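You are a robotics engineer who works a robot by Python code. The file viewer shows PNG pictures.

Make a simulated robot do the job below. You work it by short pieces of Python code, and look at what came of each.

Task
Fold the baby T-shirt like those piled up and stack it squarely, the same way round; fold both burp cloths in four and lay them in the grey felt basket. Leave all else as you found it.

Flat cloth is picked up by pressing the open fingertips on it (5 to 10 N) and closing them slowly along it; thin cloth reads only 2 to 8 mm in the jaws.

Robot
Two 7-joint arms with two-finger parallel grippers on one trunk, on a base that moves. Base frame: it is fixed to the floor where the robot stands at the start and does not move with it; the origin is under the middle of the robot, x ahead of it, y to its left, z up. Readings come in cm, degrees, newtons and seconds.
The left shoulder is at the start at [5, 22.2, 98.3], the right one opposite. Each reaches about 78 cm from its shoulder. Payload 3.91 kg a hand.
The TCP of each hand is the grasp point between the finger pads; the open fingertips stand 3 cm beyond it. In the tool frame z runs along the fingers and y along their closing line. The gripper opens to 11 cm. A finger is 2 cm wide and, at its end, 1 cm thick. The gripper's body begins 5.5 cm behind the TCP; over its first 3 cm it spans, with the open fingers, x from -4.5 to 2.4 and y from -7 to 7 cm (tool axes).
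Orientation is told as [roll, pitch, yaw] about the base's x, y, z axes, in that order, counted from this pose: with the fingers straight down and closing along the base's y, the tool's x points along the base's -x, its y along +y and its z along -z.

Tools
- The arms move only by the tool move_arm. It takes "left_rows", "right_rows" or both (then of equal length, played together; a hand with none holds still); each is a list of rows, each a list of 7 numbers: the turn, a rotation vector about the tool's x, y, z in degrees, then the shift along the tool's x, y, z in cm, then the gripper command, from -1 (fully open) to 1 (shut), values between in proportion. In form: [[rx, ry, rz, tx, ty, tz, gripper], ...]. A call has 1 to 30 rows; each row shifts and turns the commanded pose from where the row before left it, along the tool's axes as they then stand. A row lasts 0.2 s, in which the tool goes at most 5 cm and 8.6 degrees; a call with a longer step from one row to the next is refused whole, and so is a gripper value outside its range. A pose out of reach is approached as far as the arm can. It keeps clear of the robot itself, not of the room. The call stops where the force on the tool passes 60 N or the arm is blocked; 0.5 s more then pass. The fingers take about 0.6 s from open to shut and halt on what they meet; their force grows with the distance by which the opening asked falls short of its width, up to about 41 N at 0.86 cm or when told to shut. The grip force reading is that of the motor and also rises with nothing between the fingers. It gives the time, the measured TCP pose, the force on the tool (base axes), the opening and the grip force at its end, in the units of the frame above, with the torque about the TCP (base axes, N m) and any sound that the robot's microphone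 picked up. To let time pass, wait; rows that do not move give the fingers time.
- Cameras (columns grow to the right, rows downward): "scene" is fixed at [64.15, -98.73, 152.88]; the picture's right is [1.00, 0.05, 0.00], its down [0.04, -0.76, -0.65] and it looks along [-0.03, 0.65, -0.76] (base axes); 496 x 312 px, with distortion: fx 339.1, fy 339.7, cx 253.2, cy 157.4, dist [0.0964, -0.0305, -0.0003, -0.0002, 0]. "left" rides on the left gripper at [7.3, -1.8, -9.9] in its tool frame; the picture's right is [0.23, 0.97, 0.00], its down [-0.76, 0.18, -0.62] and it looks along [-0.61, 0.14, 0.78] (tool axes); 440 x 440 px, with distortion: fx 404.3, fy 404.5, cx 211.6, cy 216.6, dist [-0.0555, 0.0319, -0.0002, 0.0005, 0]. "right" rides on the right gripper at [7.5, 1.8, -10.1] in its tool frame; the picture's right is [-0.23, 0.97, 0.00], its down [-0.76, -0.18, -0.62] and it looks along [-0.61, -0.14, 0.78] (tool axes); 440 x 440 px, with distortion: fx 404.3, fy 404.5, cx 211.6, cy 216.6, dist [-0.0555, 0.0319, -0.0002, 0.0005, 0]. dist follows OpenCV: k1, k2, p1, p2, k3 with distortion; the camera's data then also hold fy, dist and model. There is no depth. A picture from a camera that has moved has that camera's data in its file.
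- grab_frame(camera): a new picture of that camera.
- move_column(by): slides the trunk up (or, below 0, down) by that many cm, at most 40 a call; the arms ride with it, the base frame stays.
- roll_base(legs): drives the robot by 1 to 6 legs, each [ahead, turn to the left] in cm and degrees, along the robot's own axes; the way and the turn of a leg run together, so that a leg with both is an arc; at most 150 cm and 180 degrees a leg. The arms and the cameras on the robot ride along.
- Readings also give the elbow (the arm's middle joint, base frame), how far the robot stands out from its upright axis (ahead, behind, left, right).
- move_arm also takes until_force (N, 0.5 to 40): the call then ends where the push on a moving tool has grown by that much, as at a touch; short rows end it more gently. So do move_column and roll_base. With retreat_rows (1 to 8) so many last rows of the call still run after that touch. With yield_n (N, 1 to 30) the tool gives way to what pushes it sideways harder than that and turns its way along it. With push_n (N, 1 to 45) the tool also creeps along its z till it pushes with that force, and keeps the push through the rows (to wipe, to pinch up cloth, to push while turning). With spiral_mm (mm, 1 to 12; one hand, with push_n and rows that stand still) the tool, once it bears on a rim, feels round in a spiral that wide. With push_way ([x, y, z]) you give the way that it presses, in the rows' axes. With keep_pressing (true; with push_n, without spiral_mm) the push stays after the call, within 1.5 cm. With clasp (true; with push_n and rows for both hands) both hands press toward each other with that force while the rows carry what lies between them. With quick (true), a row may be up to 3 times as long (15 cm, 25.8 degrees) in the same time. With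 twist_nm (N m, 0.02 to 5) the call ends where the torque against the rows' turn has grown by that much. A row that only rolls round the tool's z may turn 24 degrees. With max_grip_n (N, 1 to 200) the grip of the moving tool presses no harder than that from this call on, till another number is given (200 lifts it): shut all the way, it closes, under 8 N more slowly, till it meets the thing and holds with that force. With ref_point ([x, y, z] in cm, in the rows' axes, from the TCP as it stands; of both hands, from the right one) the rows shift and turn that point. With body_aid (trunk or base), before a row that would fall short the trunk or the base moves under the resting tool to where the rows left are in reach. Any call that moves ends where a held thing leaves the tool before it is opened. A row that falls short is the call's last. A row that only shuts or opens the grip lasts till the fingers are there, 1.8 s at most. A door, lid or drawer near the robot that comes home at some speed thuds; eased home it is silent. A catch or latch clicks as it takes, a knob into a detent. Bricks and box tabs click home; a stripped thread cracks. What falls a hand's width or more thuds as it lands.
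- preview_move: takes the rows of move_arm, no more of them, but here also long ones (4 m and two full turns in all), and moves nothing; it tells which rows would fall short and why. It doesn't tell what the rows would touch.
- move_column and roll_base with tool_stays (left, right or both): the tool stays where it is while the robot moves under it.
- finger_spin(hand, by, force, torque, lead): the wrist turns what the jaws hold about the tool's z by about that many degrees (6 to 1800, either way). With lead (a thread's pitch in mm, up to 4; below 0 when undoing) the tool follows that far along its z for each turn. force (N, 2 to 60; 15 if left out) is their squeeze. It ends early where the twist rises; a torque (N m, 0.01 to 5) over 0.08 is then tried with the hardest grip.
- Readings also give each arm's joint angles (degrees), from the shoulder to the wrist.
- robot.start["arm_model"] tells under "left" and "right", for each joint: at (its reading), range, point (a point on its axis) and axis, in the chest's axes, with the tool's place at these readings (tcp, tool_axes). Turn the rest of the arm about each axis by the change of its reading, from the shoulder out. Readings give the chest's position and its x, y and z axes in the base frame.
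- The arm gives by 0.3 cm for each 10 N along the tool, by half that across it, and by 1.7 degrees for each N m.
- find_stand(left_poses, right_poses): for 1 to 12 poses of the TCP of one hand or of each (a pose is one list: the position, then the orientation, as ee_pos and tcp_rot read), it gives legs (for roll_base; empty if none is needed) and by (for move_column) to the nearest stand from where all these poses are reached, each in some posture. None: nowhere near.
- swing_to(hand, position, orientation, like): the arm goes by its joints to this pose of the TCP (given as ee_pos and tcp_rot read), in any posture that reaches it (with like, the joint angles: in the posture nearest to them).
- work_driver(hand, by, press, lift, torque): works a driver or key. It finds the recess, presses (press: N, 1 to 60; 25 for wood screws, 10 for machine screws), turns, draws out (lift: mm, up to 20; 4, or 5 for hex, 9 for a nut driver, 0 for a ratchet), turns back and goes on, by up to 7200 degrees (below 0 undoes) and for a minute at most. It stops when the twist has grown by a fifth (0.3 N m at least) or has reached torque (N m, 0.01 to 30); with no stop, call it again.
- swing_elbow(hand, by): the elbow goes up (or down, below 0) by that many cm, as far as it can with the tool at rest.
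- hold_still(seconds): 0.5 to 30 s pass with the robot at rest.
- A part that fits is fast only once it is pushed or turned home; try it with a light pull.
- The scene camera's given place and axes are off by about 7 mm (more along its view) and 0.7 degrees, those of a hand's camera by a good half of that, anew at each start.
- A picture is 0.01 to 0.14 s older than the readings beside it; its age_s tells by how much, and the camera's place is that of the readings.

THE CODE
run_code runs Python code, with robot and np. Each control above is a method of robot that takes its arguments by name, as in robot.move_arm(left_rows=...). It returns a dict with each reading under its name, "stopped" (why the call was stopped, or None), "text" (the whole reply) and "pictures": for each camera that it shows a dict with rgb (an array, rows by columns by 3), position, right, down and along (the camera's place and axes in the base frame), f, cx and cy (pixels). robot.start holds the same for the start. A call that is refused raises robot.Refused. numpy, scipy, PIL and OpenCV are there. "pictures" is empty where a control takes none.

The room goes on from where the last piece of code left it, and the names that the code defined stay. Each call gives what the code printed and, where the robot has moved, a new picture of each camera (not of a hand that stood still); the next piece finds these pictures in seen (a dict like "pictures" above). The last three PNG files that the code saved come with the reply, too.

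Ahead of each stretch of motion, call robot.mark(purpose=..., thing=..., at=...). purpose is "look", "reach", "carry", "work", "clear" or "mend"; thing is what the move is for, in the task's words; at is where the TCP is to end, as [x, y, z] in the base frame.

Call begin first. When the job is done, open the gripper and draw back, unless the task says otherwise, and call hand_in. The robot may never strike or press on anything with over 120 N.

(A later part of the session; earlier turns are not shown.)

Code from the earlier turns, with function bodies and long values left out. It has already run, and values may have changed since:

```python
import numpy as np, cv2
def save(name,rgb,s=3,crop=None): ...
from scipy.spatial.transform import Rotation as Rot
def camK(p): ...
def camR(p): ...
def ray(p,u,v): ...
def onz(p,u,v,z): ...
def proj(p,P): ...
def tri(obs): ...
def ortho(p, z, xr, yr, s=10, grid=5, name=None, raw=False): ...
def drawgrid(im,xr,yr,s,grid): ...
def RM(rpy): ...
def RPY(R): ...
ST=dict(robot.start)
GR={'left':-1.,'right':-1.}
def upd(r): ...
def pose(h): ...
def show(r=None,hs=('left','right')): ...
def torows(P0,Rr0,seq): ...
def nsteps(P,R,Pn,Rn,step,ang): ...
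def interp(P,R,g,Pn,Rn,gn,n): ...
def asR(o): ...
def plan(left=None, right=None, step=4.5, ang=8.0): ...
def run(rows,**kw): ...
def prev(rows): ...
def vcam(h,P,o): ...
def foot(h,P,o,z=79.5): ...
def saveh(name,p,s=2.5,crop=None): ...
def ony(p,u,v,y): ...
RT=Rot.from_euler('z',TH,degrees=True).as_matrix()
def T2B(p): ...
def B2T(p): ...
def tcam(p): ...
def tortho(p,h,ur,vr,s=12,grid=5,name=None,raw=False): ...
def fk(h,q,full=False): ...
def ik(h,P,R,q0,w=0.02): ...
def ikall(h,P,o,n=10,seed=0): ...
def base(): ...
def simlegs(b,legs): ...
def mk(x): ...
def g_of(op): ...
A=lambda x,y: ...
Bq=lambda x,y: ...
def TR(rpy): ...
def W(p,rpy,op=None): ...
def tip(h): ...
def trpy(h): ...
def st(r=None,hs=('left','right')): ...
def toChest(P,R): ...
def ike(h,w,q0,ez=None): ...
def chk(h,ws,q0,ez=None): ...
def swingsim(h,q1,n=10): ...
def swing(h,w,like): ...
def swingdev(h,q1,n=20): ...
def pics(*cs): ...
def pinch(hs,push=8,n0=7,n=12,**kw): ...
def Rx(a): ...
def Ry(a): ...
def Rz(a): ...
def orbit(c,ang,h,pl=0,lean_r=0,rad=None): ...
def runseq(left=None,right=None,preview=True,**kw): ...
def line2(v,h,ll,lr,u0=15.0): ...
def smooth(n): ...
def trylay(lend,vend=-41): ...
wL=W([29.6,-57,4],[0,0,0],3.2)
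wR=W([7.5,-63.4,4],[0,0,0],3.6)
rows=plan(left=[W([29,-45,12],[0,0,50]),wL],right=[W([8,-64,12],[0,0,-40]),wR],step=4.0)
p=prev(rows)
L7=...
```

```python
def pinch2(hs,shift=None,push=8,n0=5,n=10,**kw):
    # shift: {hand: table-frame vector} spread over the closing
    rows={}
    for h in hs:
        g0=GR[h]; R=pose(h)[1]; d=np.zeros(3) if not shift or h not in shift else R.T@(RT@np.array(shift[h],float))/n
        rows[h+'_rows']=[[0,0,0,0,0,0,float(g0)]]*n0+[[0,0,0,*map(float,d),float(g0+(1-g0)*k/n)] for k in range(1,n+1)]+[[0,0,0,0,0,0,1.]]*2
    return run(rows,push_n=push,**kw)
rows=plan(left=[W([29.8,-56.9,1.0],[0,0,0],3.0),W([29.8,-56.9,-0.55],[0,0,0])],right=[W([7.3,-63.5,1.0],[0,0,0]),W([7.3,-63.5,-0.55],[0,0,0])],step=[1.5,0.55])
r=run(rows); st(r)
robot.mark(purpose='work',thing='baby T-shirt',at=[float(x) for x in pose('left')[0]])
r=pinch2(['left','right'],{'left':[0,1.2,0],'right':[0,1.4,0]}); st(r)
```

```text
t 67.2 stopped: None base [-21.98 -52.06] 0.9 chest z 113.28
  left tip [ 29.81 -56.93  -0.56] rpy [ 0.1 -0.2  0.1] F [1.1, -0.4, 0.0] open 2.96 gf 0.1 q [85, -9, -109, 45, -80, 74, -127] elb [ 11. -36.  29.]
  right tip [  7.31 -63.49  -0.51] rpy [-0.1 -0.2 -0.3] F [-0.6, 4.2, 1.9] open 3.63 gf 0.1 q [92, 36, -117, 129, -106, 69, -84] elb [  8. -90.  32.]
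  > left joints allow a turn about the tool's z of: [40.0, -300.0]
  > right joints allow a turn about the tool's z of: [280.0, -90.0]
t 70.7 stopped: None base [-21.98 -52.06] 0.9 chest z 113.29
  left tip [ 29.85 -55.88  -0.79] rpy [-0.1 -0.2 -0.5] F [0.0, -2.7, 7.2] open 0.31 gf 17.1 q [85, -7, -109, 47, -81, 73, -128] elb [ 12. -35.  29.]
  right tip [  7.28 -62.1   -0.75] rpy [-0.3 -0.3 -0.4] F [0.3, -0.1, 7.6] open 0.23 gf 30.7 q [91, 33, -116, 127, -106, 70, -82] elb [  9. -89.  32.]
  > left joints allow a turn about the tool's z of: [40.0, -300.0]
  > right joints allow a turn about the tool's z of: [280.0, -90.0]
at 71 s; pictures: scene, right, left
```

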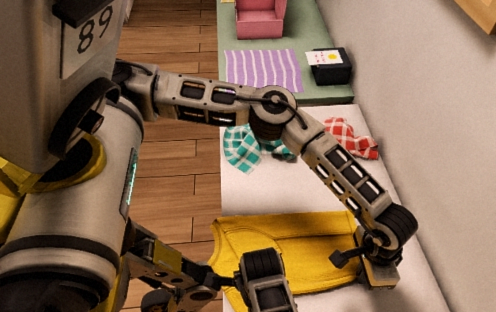

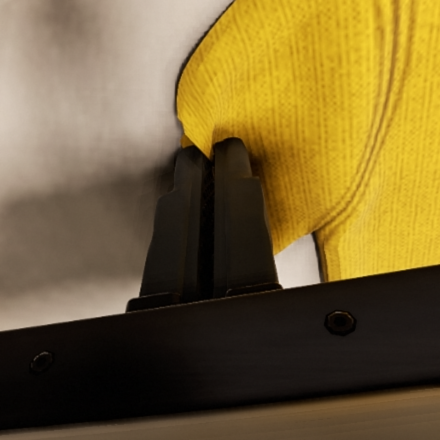

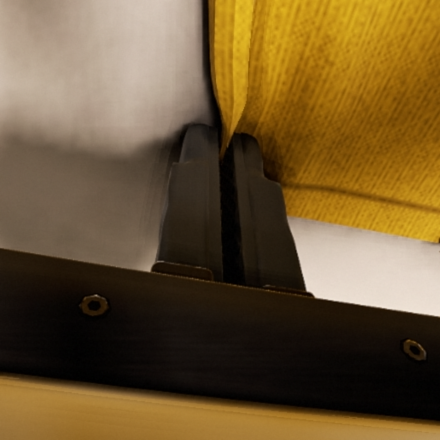

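```python
def arc(p0,p1,H,n,ease=True):
    p0=np.array(p0,float);p1=np.array(p1,float); out=[]
    for k in range(1,n+1):
        s=k/n
        if ease: s=0.5*s+0.5*(1-np.cos(np.pi*s))/2
        a=np.pi*s; f=(1-np.cos(a))/2
        p=p0+(p1-p0)*f; p[2]+=H*np.sin(a); out.append((p,s))
    return out
n=18
for tr_ in(-20,-12,-5):
    Lw=[W(p,RT@Rx(-42*s)@RM([0,0,0])) for p,s in arc(tip('left'),[29.85,-50.5,0.7],2.4,n)]
    Rw=[W(p,RT@Rx(tr_*s)@RM([0,0,0])) for p,s in arc(tip('right'),[7.3,-44.9,1.2],7.3,n)]
    robot.mark(purpose='work',thing='baby T-shirt',at=[float(x) for x in Rw[-1][0]])
    r=runseq(Lw,Rw)
    if r: st(r); break
```

```text
18 rows: every row is in reach
t 74.8 stopped: None base [-21.98 -52.06] 0.9 chest z 113.3
  left tip [ 29.79 -50.28   0.27] rpy [-42.1   0.    0.3] F [0.4, -0.4, 1.2] open 0.31 gf 17.4 q [71, 27, -89, 70, -65, 52, -154] elb [  8. -18.  23.]
  right tip [  7.22 -44.83   0.94] rpy [-19.5   0.2   0.2] F [-0.4, 3.3, 1.2] open 0.23 gf 31.1 q [91, -16, -111, 86, -83, 88, -79] elb [ 11. -64.  32.]
  > left joints allow a turn about the tool's z of: [20.0, -360.0]
  > right joints allow a turn about the tool's z of: [250.0, -90.0]
at 75 s; pictures: scene, right, left
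```

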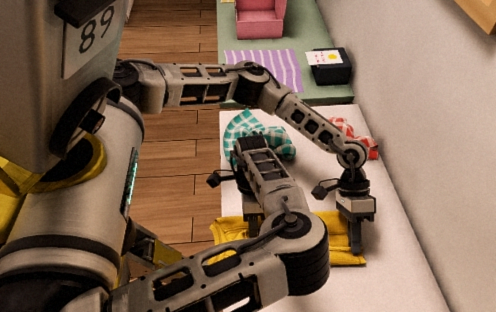

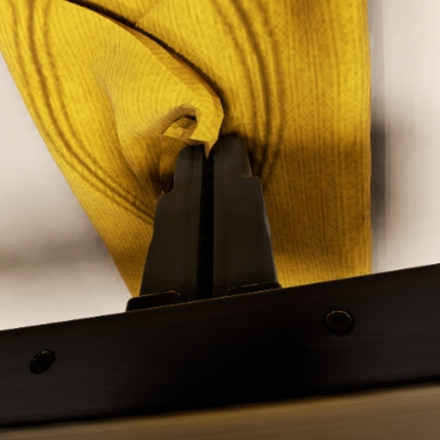

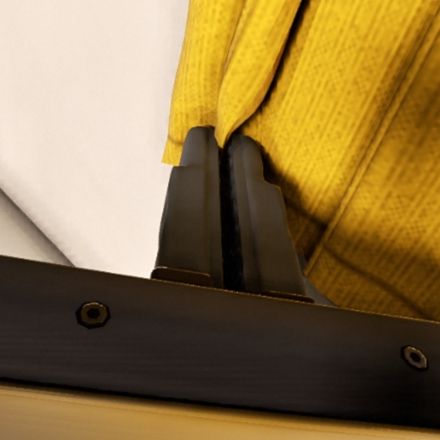

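```python
robot.mark(purpose='clear',thing='baby T-shirt',at=[float(x) for x in T2B([28,-42,12])])
Lw=[W([29.8,-50.1,1.0],RT@Rx(-42)@RM([0,0,0]),2.0),W([29.8,-47.2,2.4],RT@Rx(-42)@RM([0,0,0]),2.4),W([27,-40,12],RT@Rx(-15)@RM([0,0,0]),3.5)]
Rw=[W([7.2,-44.2,1.3],RT@Rx(-19)@RM([0,0,0]),2.0),W([7.2,-42.4,2.4],RT@Rx(-12)@RM([0,0,0]),3.0),W([7,-48,14],RT@Rx(0)@RM([0,0,0]),3.5)]
rows=plan(left=Lw,right=Rw,step=[0.3,1.1,3.5]); p=prev(rows)
if 'every row' in p['text']:
    r=run(rows); st(r); L8=pics()
    tortho(L8['scene'],-0.2,(-6,36),(-64,-32),26,2,'a.png'); tortho(L8['right'],-0.2,(-6,36),(-64,-32),26,2,'b.png')
```

```text
10 rows: every row is in reach
t 77.7 stopped: None base [-21.98 -52.06] 0.9 chest z 113.29
  left tip [ 27.09 -40.07  11.92] rpy [-14.8   0.4   0. ] F [0.7, 0.2, -0.2] open 3.51 gf 0.0 q [96, 36, -98, 87, -74, 75, -132] elb [  7. -14.  35.]
  right tip [  7.01 -47.94  14.04] rpy [-0.1 -0.1  0.2] F [0.7, 4.0, -0.7] open 3.47 gf 0.2 q [103, 8, -93, 112, -79, 84, -76] elb [ 12. -76.  39.]
  > left joints allow a turn about the tool's z of: [40.0, -320.0]
  > right joints allow a turn about the tool's z of: [280.0, -90.0]
at 78 s; pictures: scene, right, left, a.png, b.png
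```

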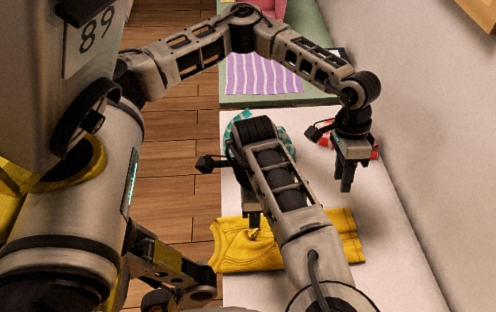

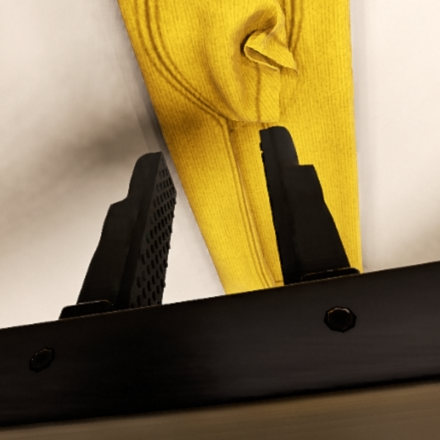

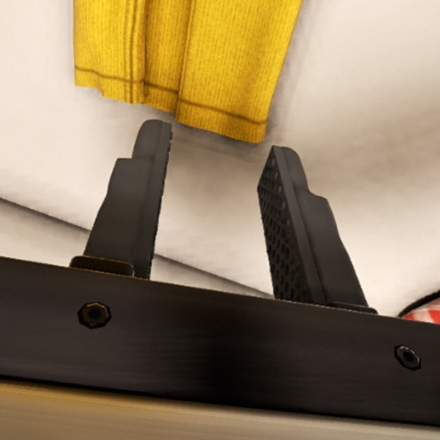

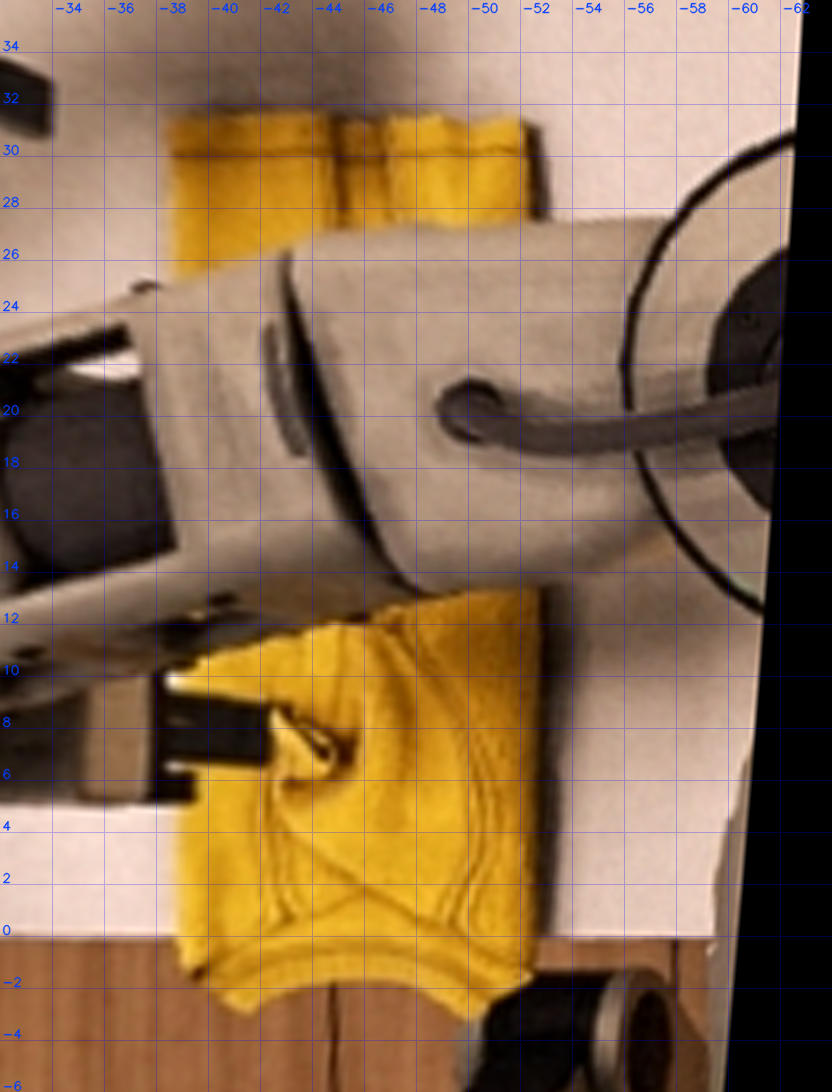

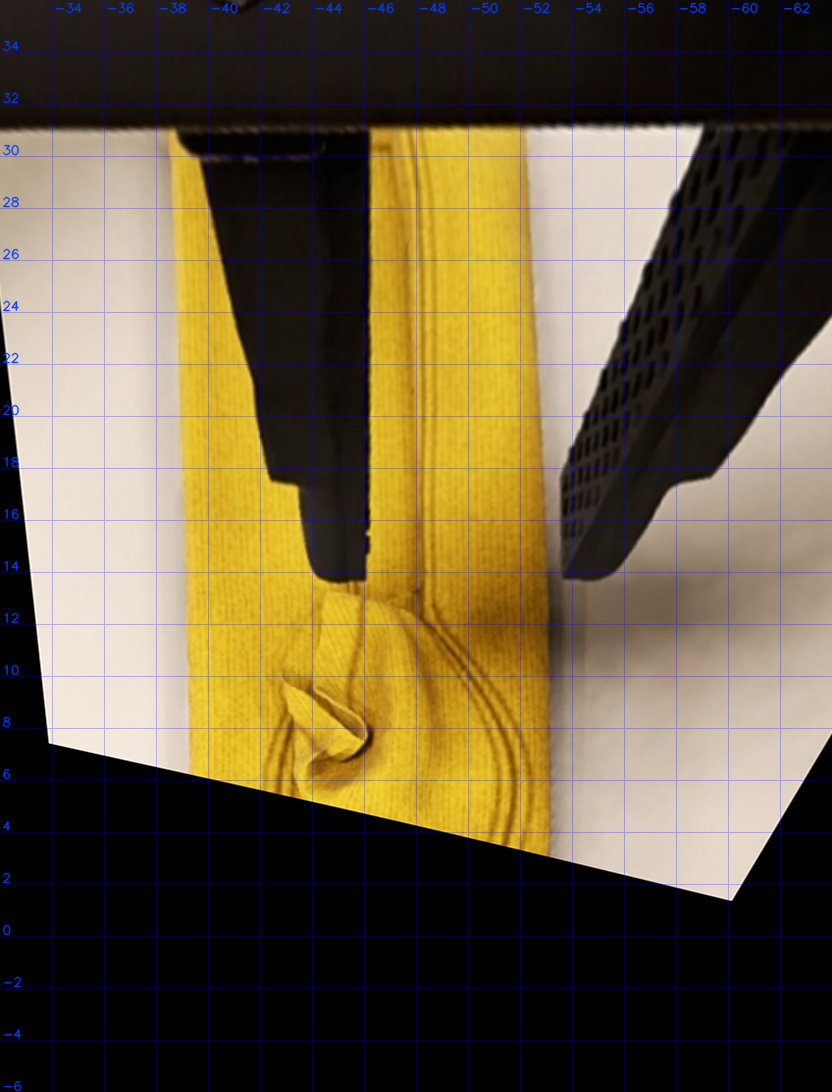

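```python
save('a.png',L8['right']['rgb'],6,(180,0,360,150)); save('b.png',L8['scene']['rgb'],12,(205,200,295,285)); tortho(L8['left'],-0.2,(22,40),(-58,-34),40,2,'c.png');
```

```text
at 78 s; pictures: a.png, b.png, c.png
```

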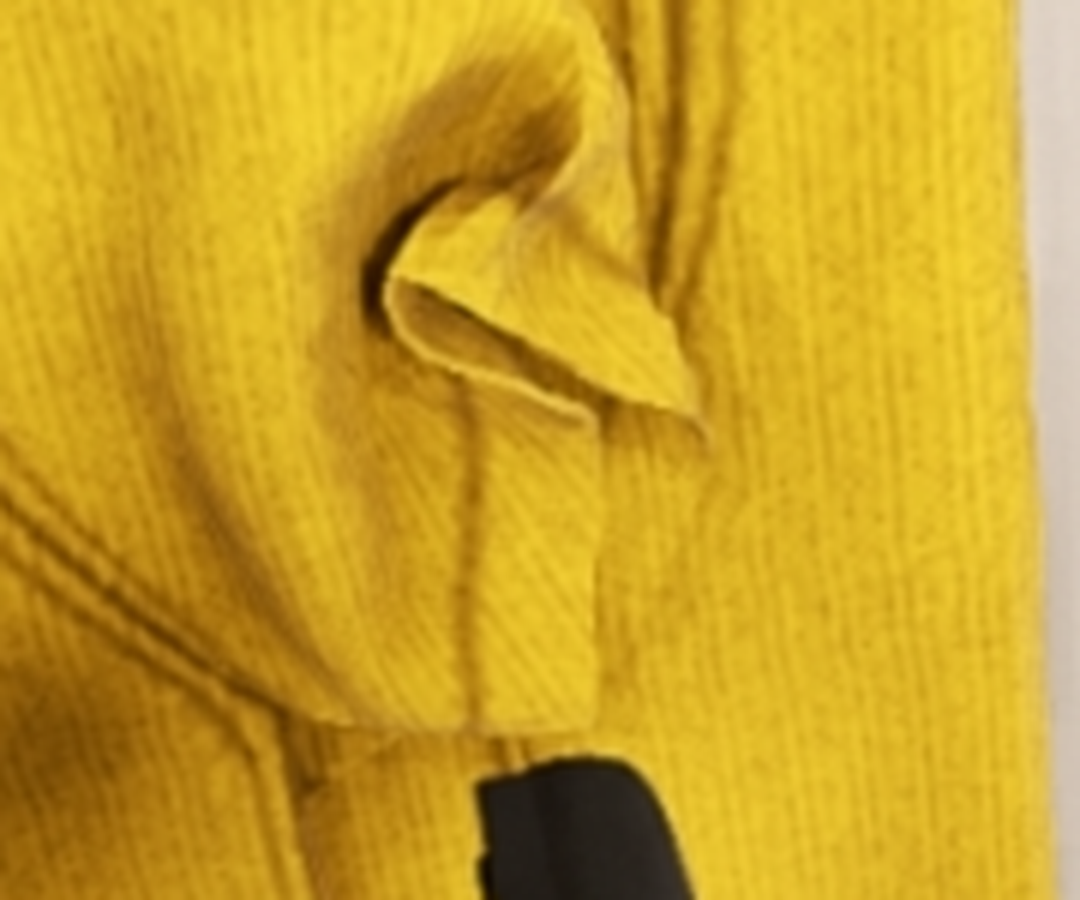

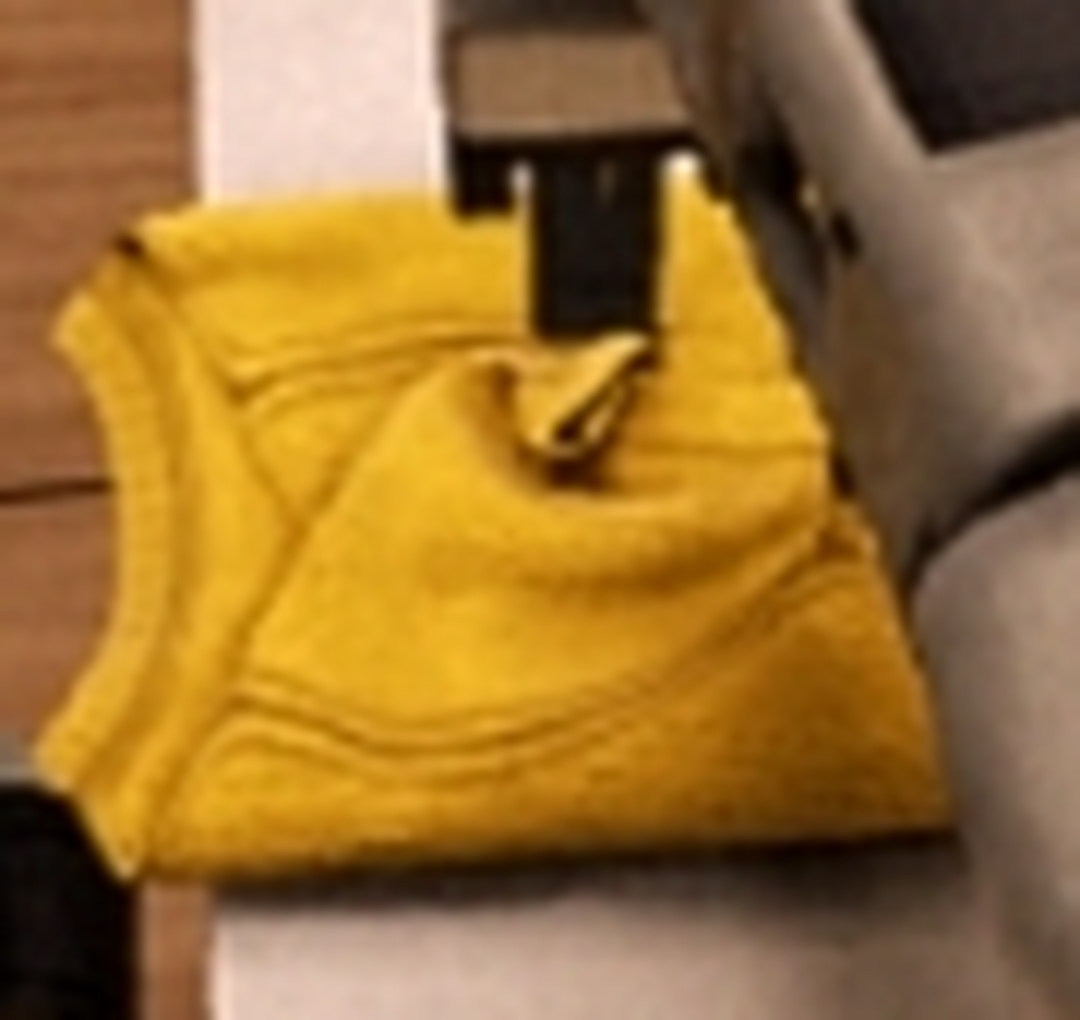

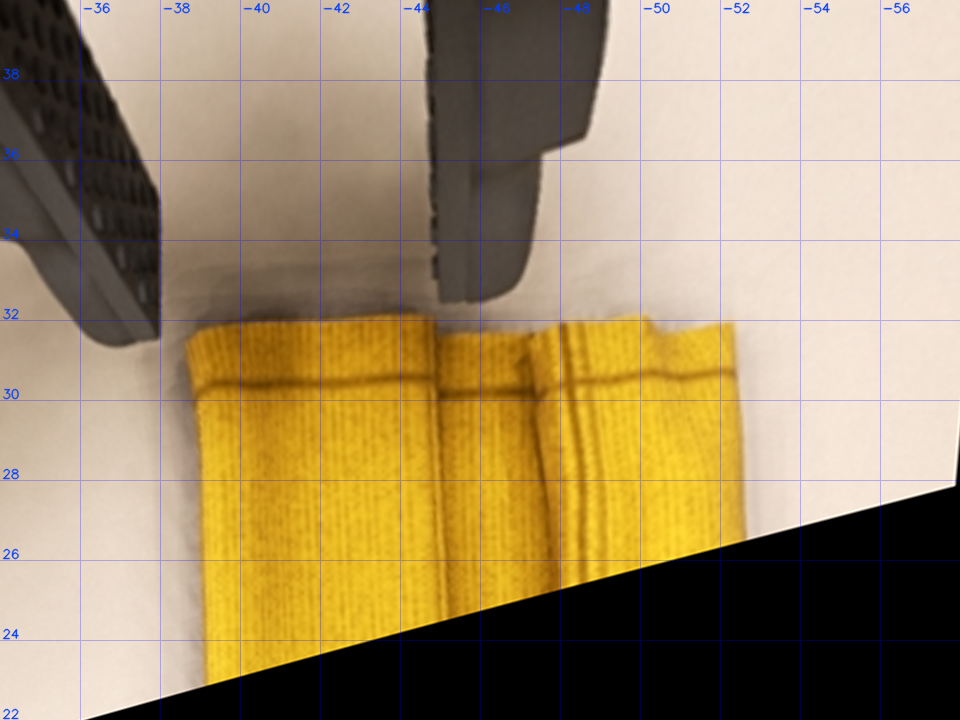

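```python
robot.mark(purpose='work',thing='baby T-shirt',at=[float(x) for x in T2B([7.8,-41,3.2])])
rows=plan(right=[W([7.2,-49,3],[0,0,0],0),W([7.2,-48.0,0.55],[0,0,0]),W([7.4,-45,0.3],[3,0,0]),W([7.8,-41.2,0.15],[6,0,0]),W([9,-42.5,3],[6,0,-8]),W([12,-49,11],[8,0,-25])],step=[3.5,1.0,0.8,0.8,1.6,3.5]); p=prev(rows)
if 'every row' in p['text']:
    r=run(rows); st(r); L9=pics()
    save('b.png',L9['scene']['rgb'],10,(205,200,305,285))
```

```text
23 rows: every row is in reach
t 82.8 stopped: None base [-21.98 -52.06] 0.9 chest z 113.25
  left tip [ 27.07 -40.04  11.93] rpy [-14.8   0.4   0. ] F [0.9, -0.1, -0.1] open 3.51 gf 0.0 q [96, 36, -98, 87, -74, 75, -132] elb [  7. -14.  35.]
  right tip [ 11.99 -49.07  11.04] rpy [  7.8   0.1 -25.2] F [-0.1, 2.5, -2.4] open 0.0 gf 31.6 q [98, 16, -97, 112, -88, 76, -58] elb [ 12. -80.  36.]
  > right joints allow a turn about the tool's z of: [230.0, -110.0]
at 83 s; pictures: scene, right, b.png
```

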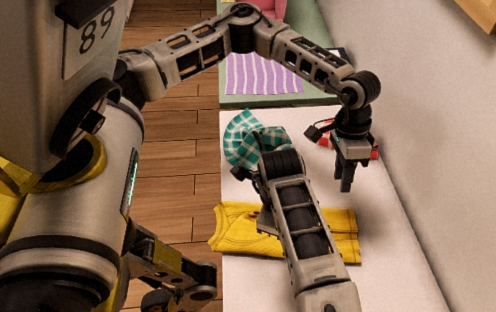

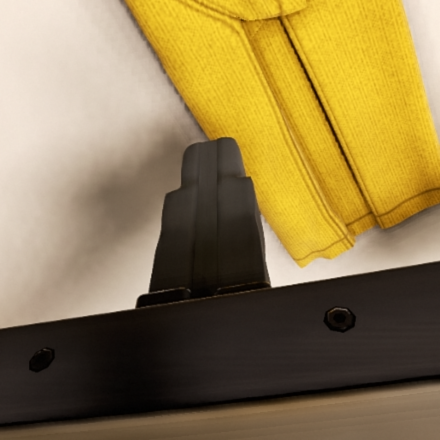

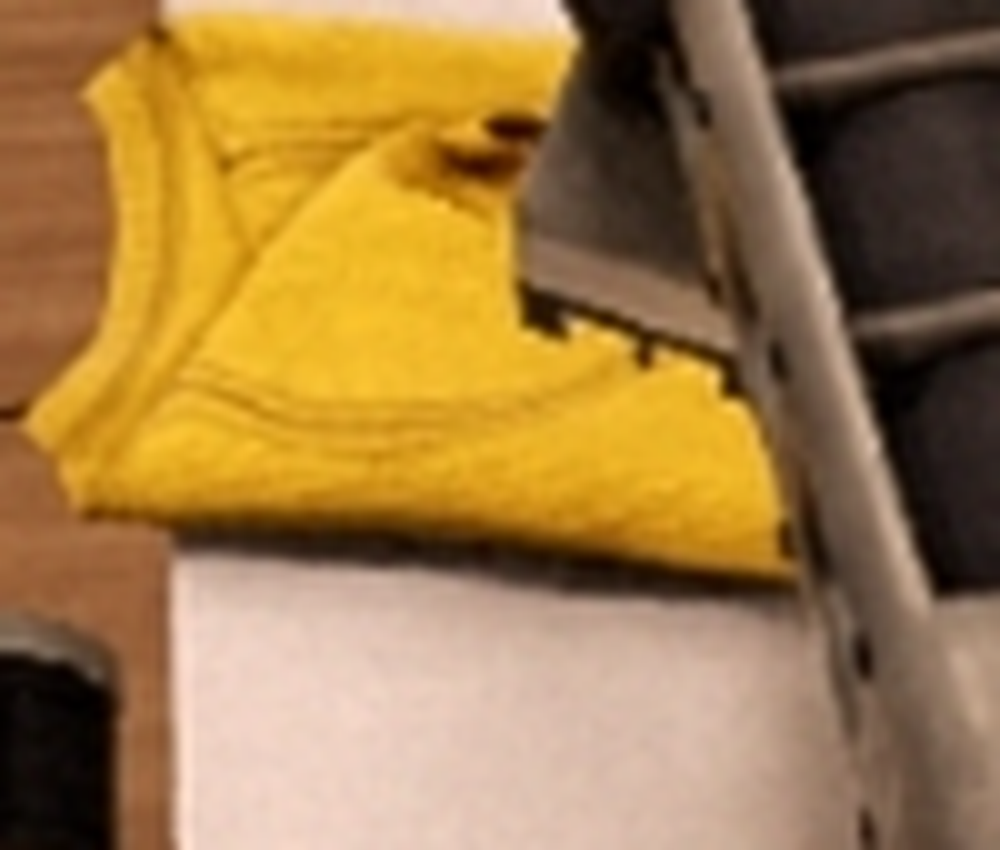

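```python
tortho(L9['scene'],-0.2,(-6,36),(-60,-28),26,2,'a.png'); tortho(L9['right'],-0.2,(-6,36),(-60,-28),26,2,'b.png'); tortho(L9['left'],-0.2,(22,40),(-58,-34),40,2,'c.png');
```

```text
at 83 s; pictures: a.png, b.png, c.png
```

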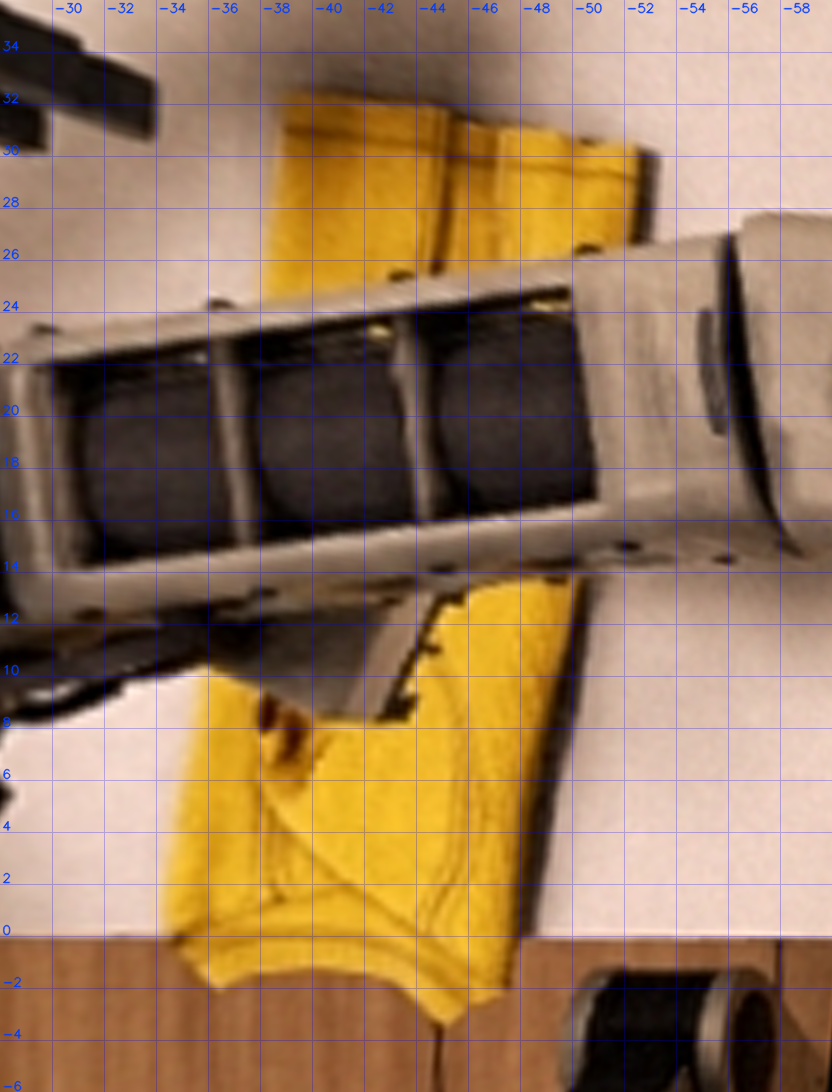

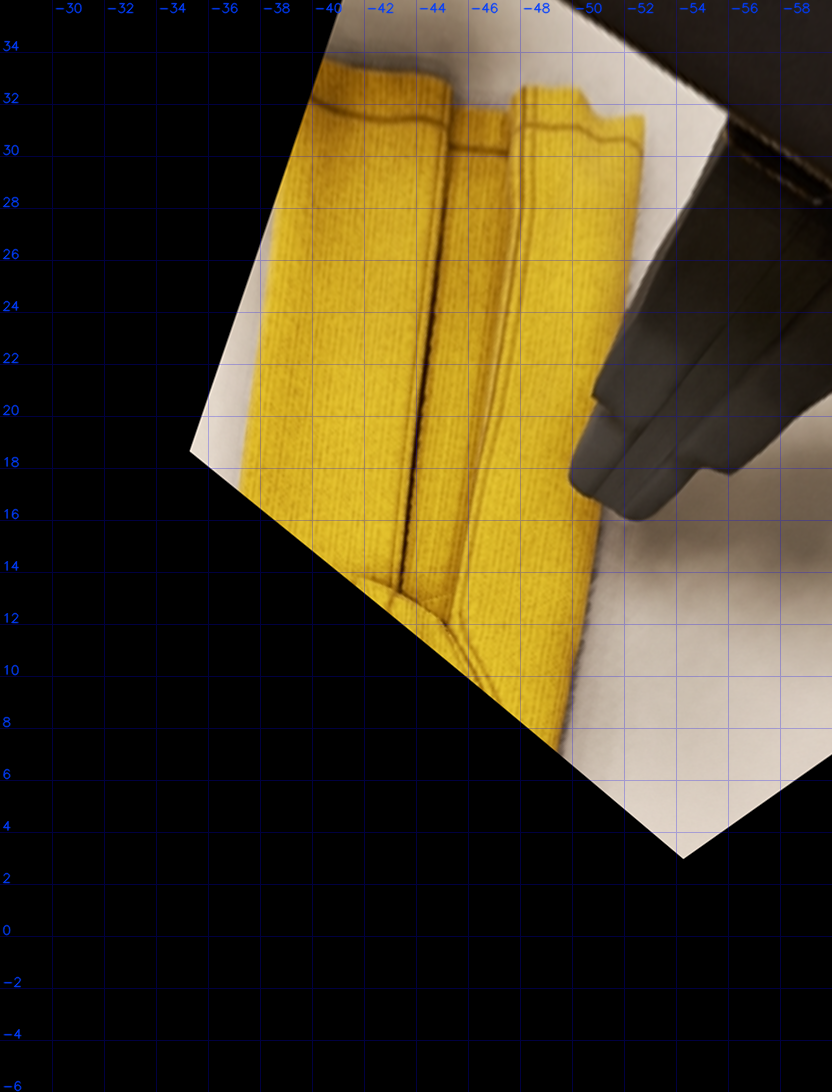

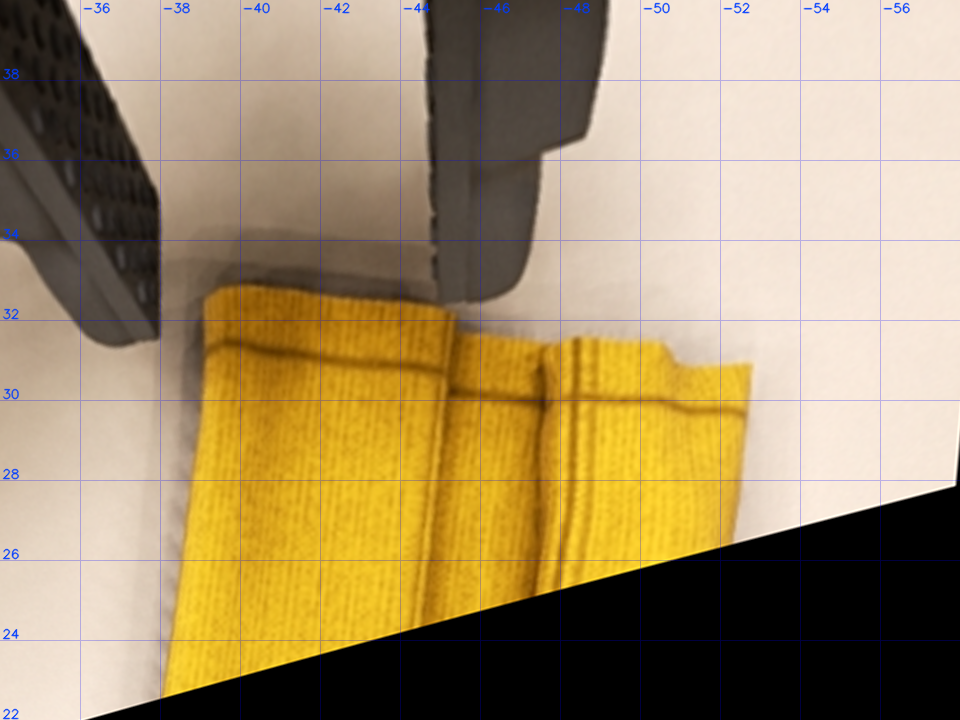

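```python
SA=-8.0; Hc=np.array([31.6,-46.0]); av=np.array([np.cos(np.radians(SA)),np.sin(np.radians(SA))]); bv=np.array([-av[1],av[0]])
def hemW(s,h,spl,tilt=0,op=None,half=5.3):
    pl=Hc+av*s+bv*half; pr_=Hc+av*s-bv*half
    return W([*pl,h],RT@Rz(SA)@Ry(tilt)@Rx(-spl)@RM([0,0,90]),op),W([*pr_,h],RT@Rz(SA)@Ry(tilt)@Rx(spl)@RM([0,0,-90]),op)
for spl in(16,19,22,25,28):
    l,r_=hemW(-2.1,2.5,spl,0,3.2)
    rows=plan(left=[W([29,-36,8],RT@Rx(-20)@RM([0,0,55])),l],right=[W([24,-55,8],RT@Rx(20)@RM([0,0,-75]),3.2),r_],step=3.5); print(spl,end=' '); p=prev(rows)
```

```text
16 11 rows: every row is in reach
19 11 rows: every row is in reach
22 11 rows: every row is in reach
25 11 rows: every row is in reach
28 11 rows: every row is in reach
at 83 s; pictures: scene
```

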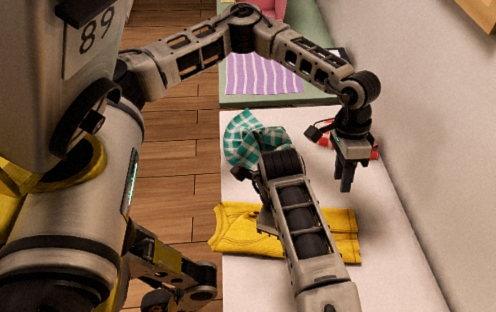

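```python
def rowposes(h,rows):
    P,R=pose(h); out=[]
    for r in rows:
        P=P+R@np.array(r[3:6]); R=R@Rot.from_rotvec(r[:3],degrees=True).as_matrix(); out.append((P,R))
    return out
def spheres(h,P,R):
    s=-1 if h=='left' else 1
    L=[((8.2,2.0*s,-11.1),2.6),((5,1*s,-14),1.5),((0,0,-14),4.6),((0,0,-19),5.5),((0,0,1),1.8),((0,0,-2.5),2.2)]+[((-1,y,-7.5),3.8) for y in(-4.5,0,4.5)]
    return np.array([P+R@np.array(c) for c,_ in L]),np.array([r for _,r in L])
def gap(rows):
    n=len(next(iter(rows.values())))
    ps={h:(rowposes(h,rows[h+'_rows']) if h+'_rows' in rows else [pose(h)]*n) for h in('left','right')}
    g=[];wall=[]
    for a,b in zip(ps['left'],ps['right']):
        A,ra=spheres('left',*a);B,rb=spheres('right',*b)
        g.append((np.linalg.norm(A[:,None]-B[None],axis=2)-ra[:,None]-rb[None]).min())
        wall.append(45-max((B2T(A)[:,0]+ra).max(),(B2T(B)[:,0]+rb).max()))
    print('hand gap %.1f (row %d), wall %.1f'%(min(g),np.argmin(g)+1,min(wall))); return min(g),min(wall)
l,r_=hemW(-2.1,2.5,25,0,3.2)
rows=plan(left=[W([29,-35,8],RT@Rx(-22)@RM([0,0,55])),l],right=[W([24,-56,8],RT@Rx(22)@RM([0,0,-75]),3.2),r_],step=3.5); p=prev(rows); g,w=gap(rows)
if 'every row' in p['text'] and g>1:
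    robot.mark(purpose='reach',thing='baby T-shirt',at=[float(x) for x in l[0]])
    r=run(rows); st(r); L10=pics()
    tortho(L10['left'],0,(20,40),(-58,-34),36,2,'a.png'); tortho(L10['right'],0,(20,40),(-58,-34),36,2,'b.png'); tortho(L10['scene'],-0.2,(-6,20),(-56,-30),30,2,'c.png')
```

```text
11 rows: every row is in reach
hand gap 2.5 (row 11), wall 5.7
t 85.6 stopped: None base [-21.98 -52.06] 0.9 chest z 113.33
  left tip [ 30.21 -40.5    2.41] rpy [ 0.1 25.  82.4] F [0.9, -0.9, 0.3] open 3.24 gf 0.1 q [86, 32, -103, 70, -64, 64, -68] elb [  8. -16.  30.]
  right tip [ 28.83 -50.95   2.42] rpy [ -0.1  25.  -98.2] F [1.7, -1.2, -1.2] open 3.2 gf 0.1 q [82, 22, -96, 78, -84, 57, -28] elb [ 11. -83.  28.]
  > left joints allow a turn about the tool's z of: [100.0, -260.0]
  > right joints allow a turn about the tool's z of: [200.0, -140.0]
at 86 s; pictures: scene, right, left, a.png, b.png, c.png
```

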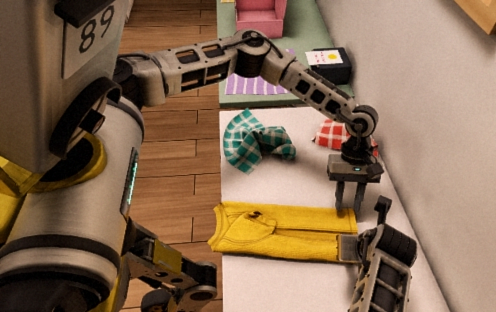

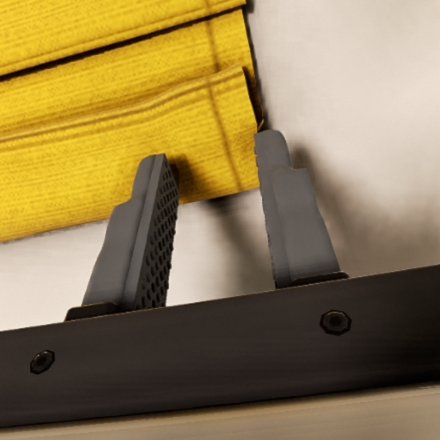

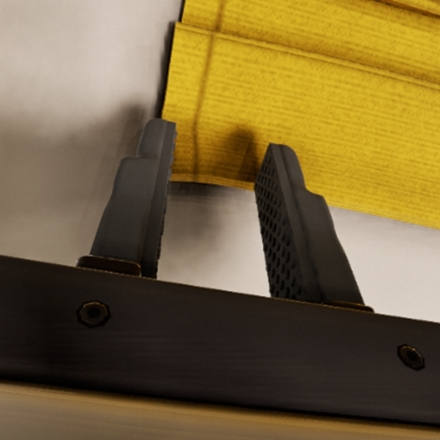

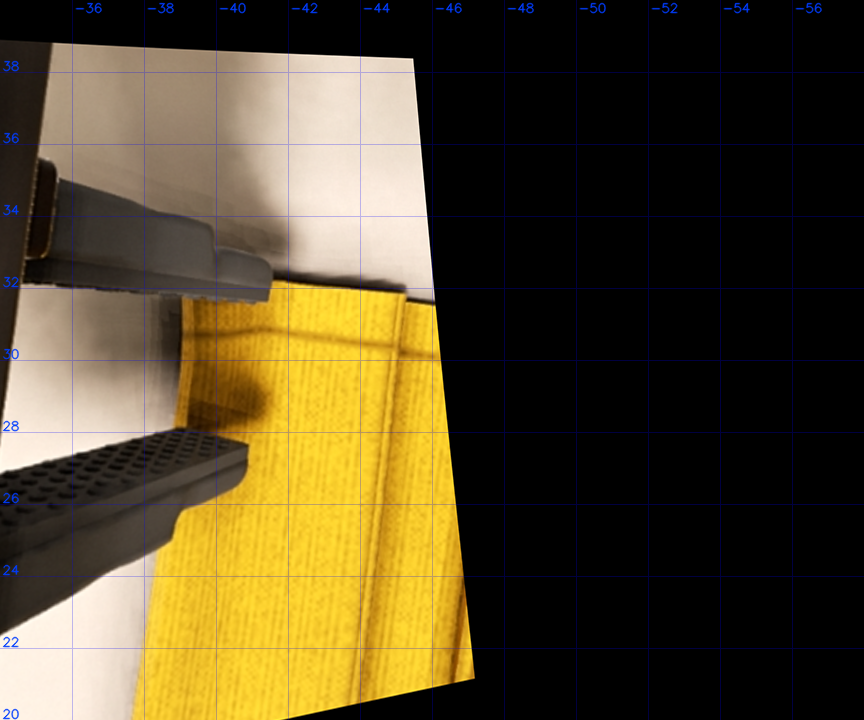

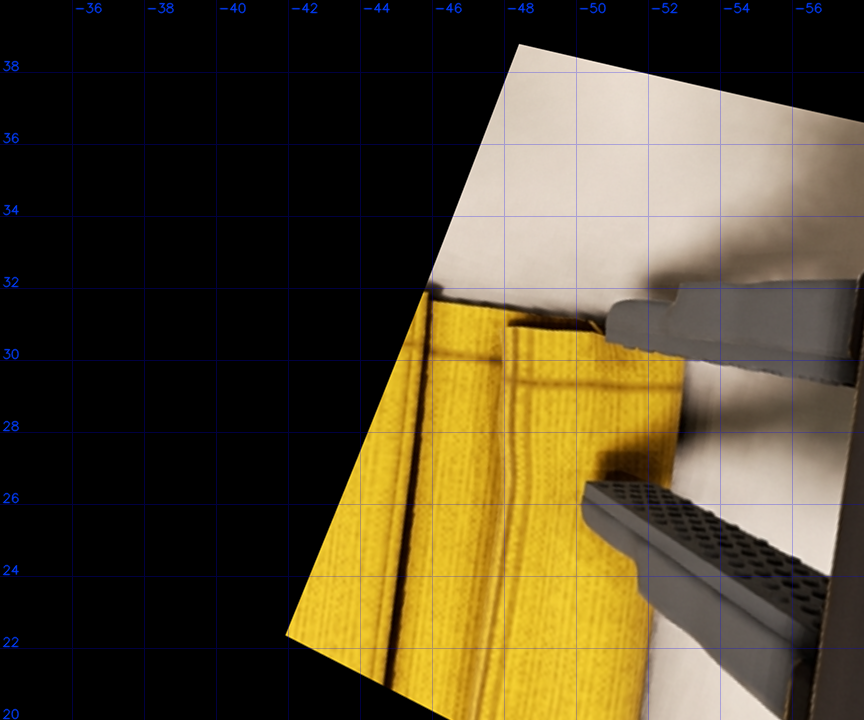

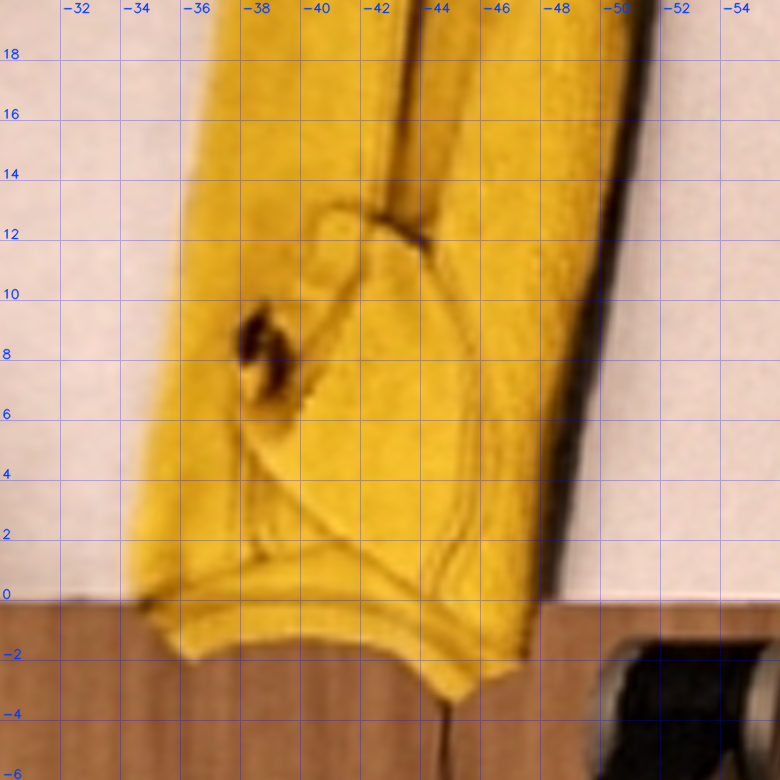

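```python
l1,r1=hemW(-2.15,0.9,25,0,3.2); l2,r2=hemW(-2.15,0.05,25,0,3.2)
r=run(plan(left=[l1,l2],right=[r1,r2],step=[1.0,0.45])); st(r)
robot.mark(purpose='work',thing='baby T-shirt',at=[float(x) for x in l2[0]])
sh=[*(-av*1.1),0]
r=pinch2(['left','right'],{'left':sh,'right':sh},push=8,n0=6,push_way=[-float(np.sin(np.radians(25))),0,float(np.cos(np.radians(25)))]); st(r)
```

```text
t 86.8 stopped: None base [-21.98 -52.06] 0.9 chest z 113.33
  left tip [ 30.25 -40.44   0.13] rpy [ 0.1 25.  81.8] F [0.0, 0.0, 0.8] open 3.24 gf 0.1 q [83, 30, -103, 68, -65, 62, -71] elb [  9. -16.  29.]
  right tip [ 28.67 -50.95   0.01] rpy [ -0.1  25.  -98.1] F [1.7, -0.1, 1.4] open 3.2 gf 0.0 q [79, 21, -97, 77, -86, 55, -29] elb [ 11. -83.  27.]
  > left joints allow a turn about the tool's z of: [100.0, -260.0]
  > right joints allow a turn about the tool's z of: [200.0, -140.0]
t 90.8 stopped: None base [-21.98 -52.06] 0.9 chest z 113.33
  left tip [ 29.35 -40.35  -0.25] rpy [-0.7 25.4 81.6] F [2.6, -0.5, 7.8] open 0.31 gf 31.2 q [83, 32, -103, 71, -66, 60, -70] elb [  8. -15.  28.]
  right tip [ 27.8  -50.75  -0.35] rpy [  0.4  25.3 -97.8] F [2.6, -2.0, 9.9] open 0.43 gf 35.7 q [79, 22, -98, 79, -87, 53, -27] elb [ 11. -83.  26.]
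  > left joints allow a turn about the tool's z of: [100.0, -260.0]
  > right joints allow a turn about the tool's z of: [200.0, -140.0]
at 91 s; pictures: scene, right, left
```

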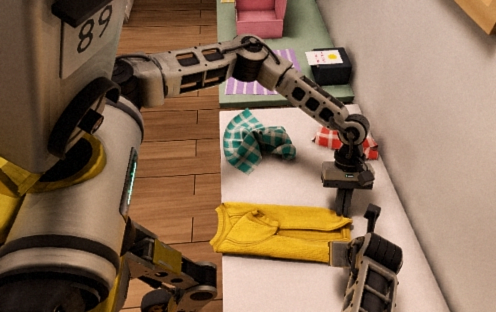

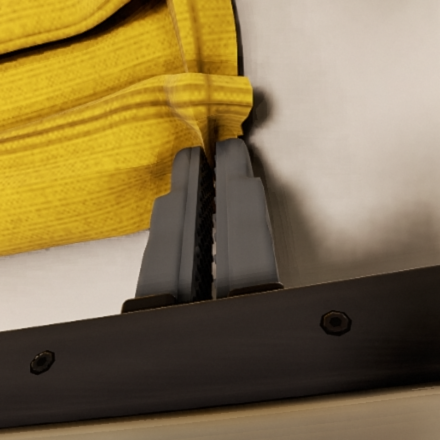

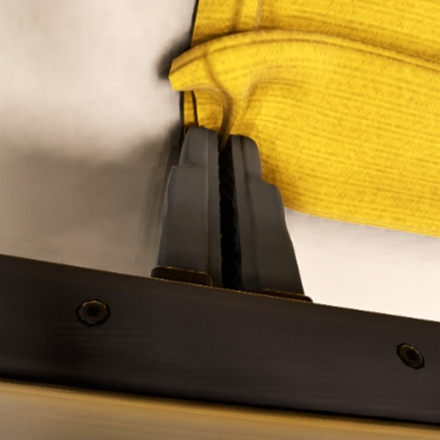

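```python
def hemW2(s,h,tilt): return hemW(s,h,25,tilt,None,5.25)
def prof(s,s0=-3.1,s1=-30.8,H=12.3,h0=-0.3,h1=1.2):
    t=(s-s0)/(s1-s0); return h0+(h1-h0)*t+H*(0.45*np.sin(np.pi*t)+0.55*(1-abs(2*t-1)))
ss=[-3.2,-3.7,-4.6,-5.8,-7.2,-8.8,-10.5,-12.2,-13.9,-15.5,-17]
hs=[0.4,1.5,2.8,4.2,5.7,7.3,8.9,10.3,11.5,12.2,12.4]
ws=[hemW2(s,h,-20*(i+1)/len(ss)) for i,(s,h) in enumerate(zip(ss,hs))]
robot.mark(purpose='work',thing='baby T-shirt',at=[float(x) for x in ws[-1][0][0]])
r=runseq([w[0] for w in ws],[w[1] for w in ws]); st(r)
M1=pics()
if r and not r['stopped'] and min(ST['left_opening'],ST['right_opening'])>0.2:
    r=upd(robot.roll_base(legs=[[-13,0]],tool_stays='both')); st(r)
```

```text
11 rows: every row is in reach
t 93.6 stopped: None base [-21.97 -52.06] 0.9 chest z 113.09
  left tip [ 15.38 -38.44  11.95] rpy [-21.2  23.   73.2] F [-1.2, -2.5, 0.4] open 0.31 gf 30.9 q [102, 65, -107, 131, -91, 52, -37] elb [-4. -4. 35.]
  right tip [ 13.93 -48.86  12.  ] rpy [ 21.4  23.  -89.1] F [1.5, 1.6, -2.0] open 0.39 gf 33.4 q [96, 26, -98, 129, -117, 67, 24] elb [ 11. -85.  35.]
  > left joints allow a turn about the tool's z of: [130.0, -210.0]
  > right joints allow a turn about the tool's z of: [190.0, -280.0]
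t 97.1 stopped: None base [-35.42 -51.99] 0.7 chest z 113.12
  left tip [ 15.44 -38.43  11.97] rpy [-21.2  23.   73.1] F [-0.9, -1.2, -0.2] open 0.31 gf 31.0 q [98, 50, -103, 100, -77, 52, -58] elb [-10.  -8.  34.]
  right tip [ 13.97 -48.84  11.95] rpy [ 21.8  23.  -88.9] F [-1.5, 0.9, -1.0] open 0.35 gf 32.3 q [94, 24, -98, 102, -106, 58, -2] elb [ -2. -84.  34.]
at 97 s; pictures: scene, right, left
```

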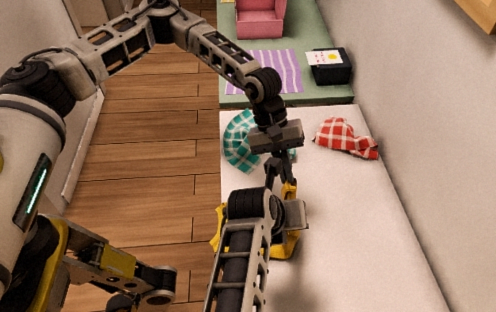

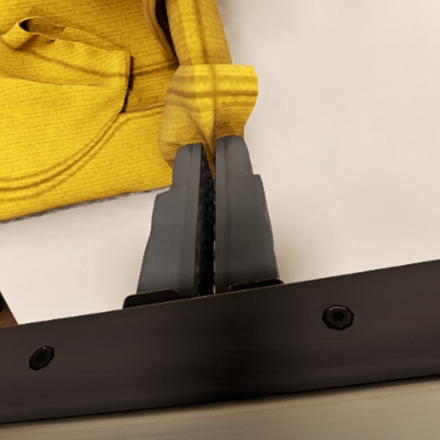

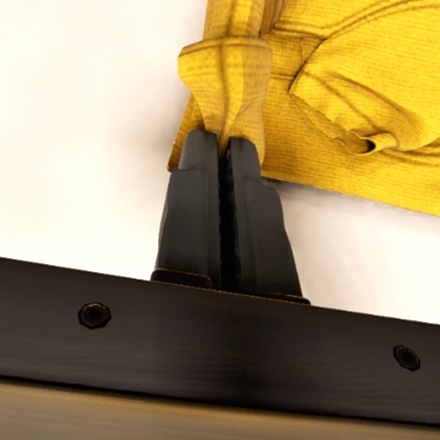

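```python
st(); L11=pics()
tortho(L11['scene'],-0.2,(-6,24),(-56,-30),28,2,'a.png'); tortho(L11['right'],-0.2,(-6,24),(-56,-30),28,2,'b.png'); tortho(L11['left'],-0.2,(-6,24),(-56,-30),28,2,'c.png');
```

```text
t 97.1 stopped: None base [-35.42 -51.99] 0.7 chest z 113.12
  left tip [ 15.44 -38.43  11.97] rpy [-21.2  23.   73.1] F [-0.9, -1.2, -0.2] open 0.31 gf 31.0 q [98, 50, -103, 100, -77, 52, -58] elb [-10.  -8.  34.]
  right tip [ 13.97 -48.84  11.95] rpy [ 21.8  23.  -88.9] F [-1.5, 0.9, -1.0] open 0.35 gf 32.3 q [94, 24, -98, 102, -106, 58, -2] elb [ -2. -84.  34.]
at 100 s; pictures: a.png, b.png, c.png
```

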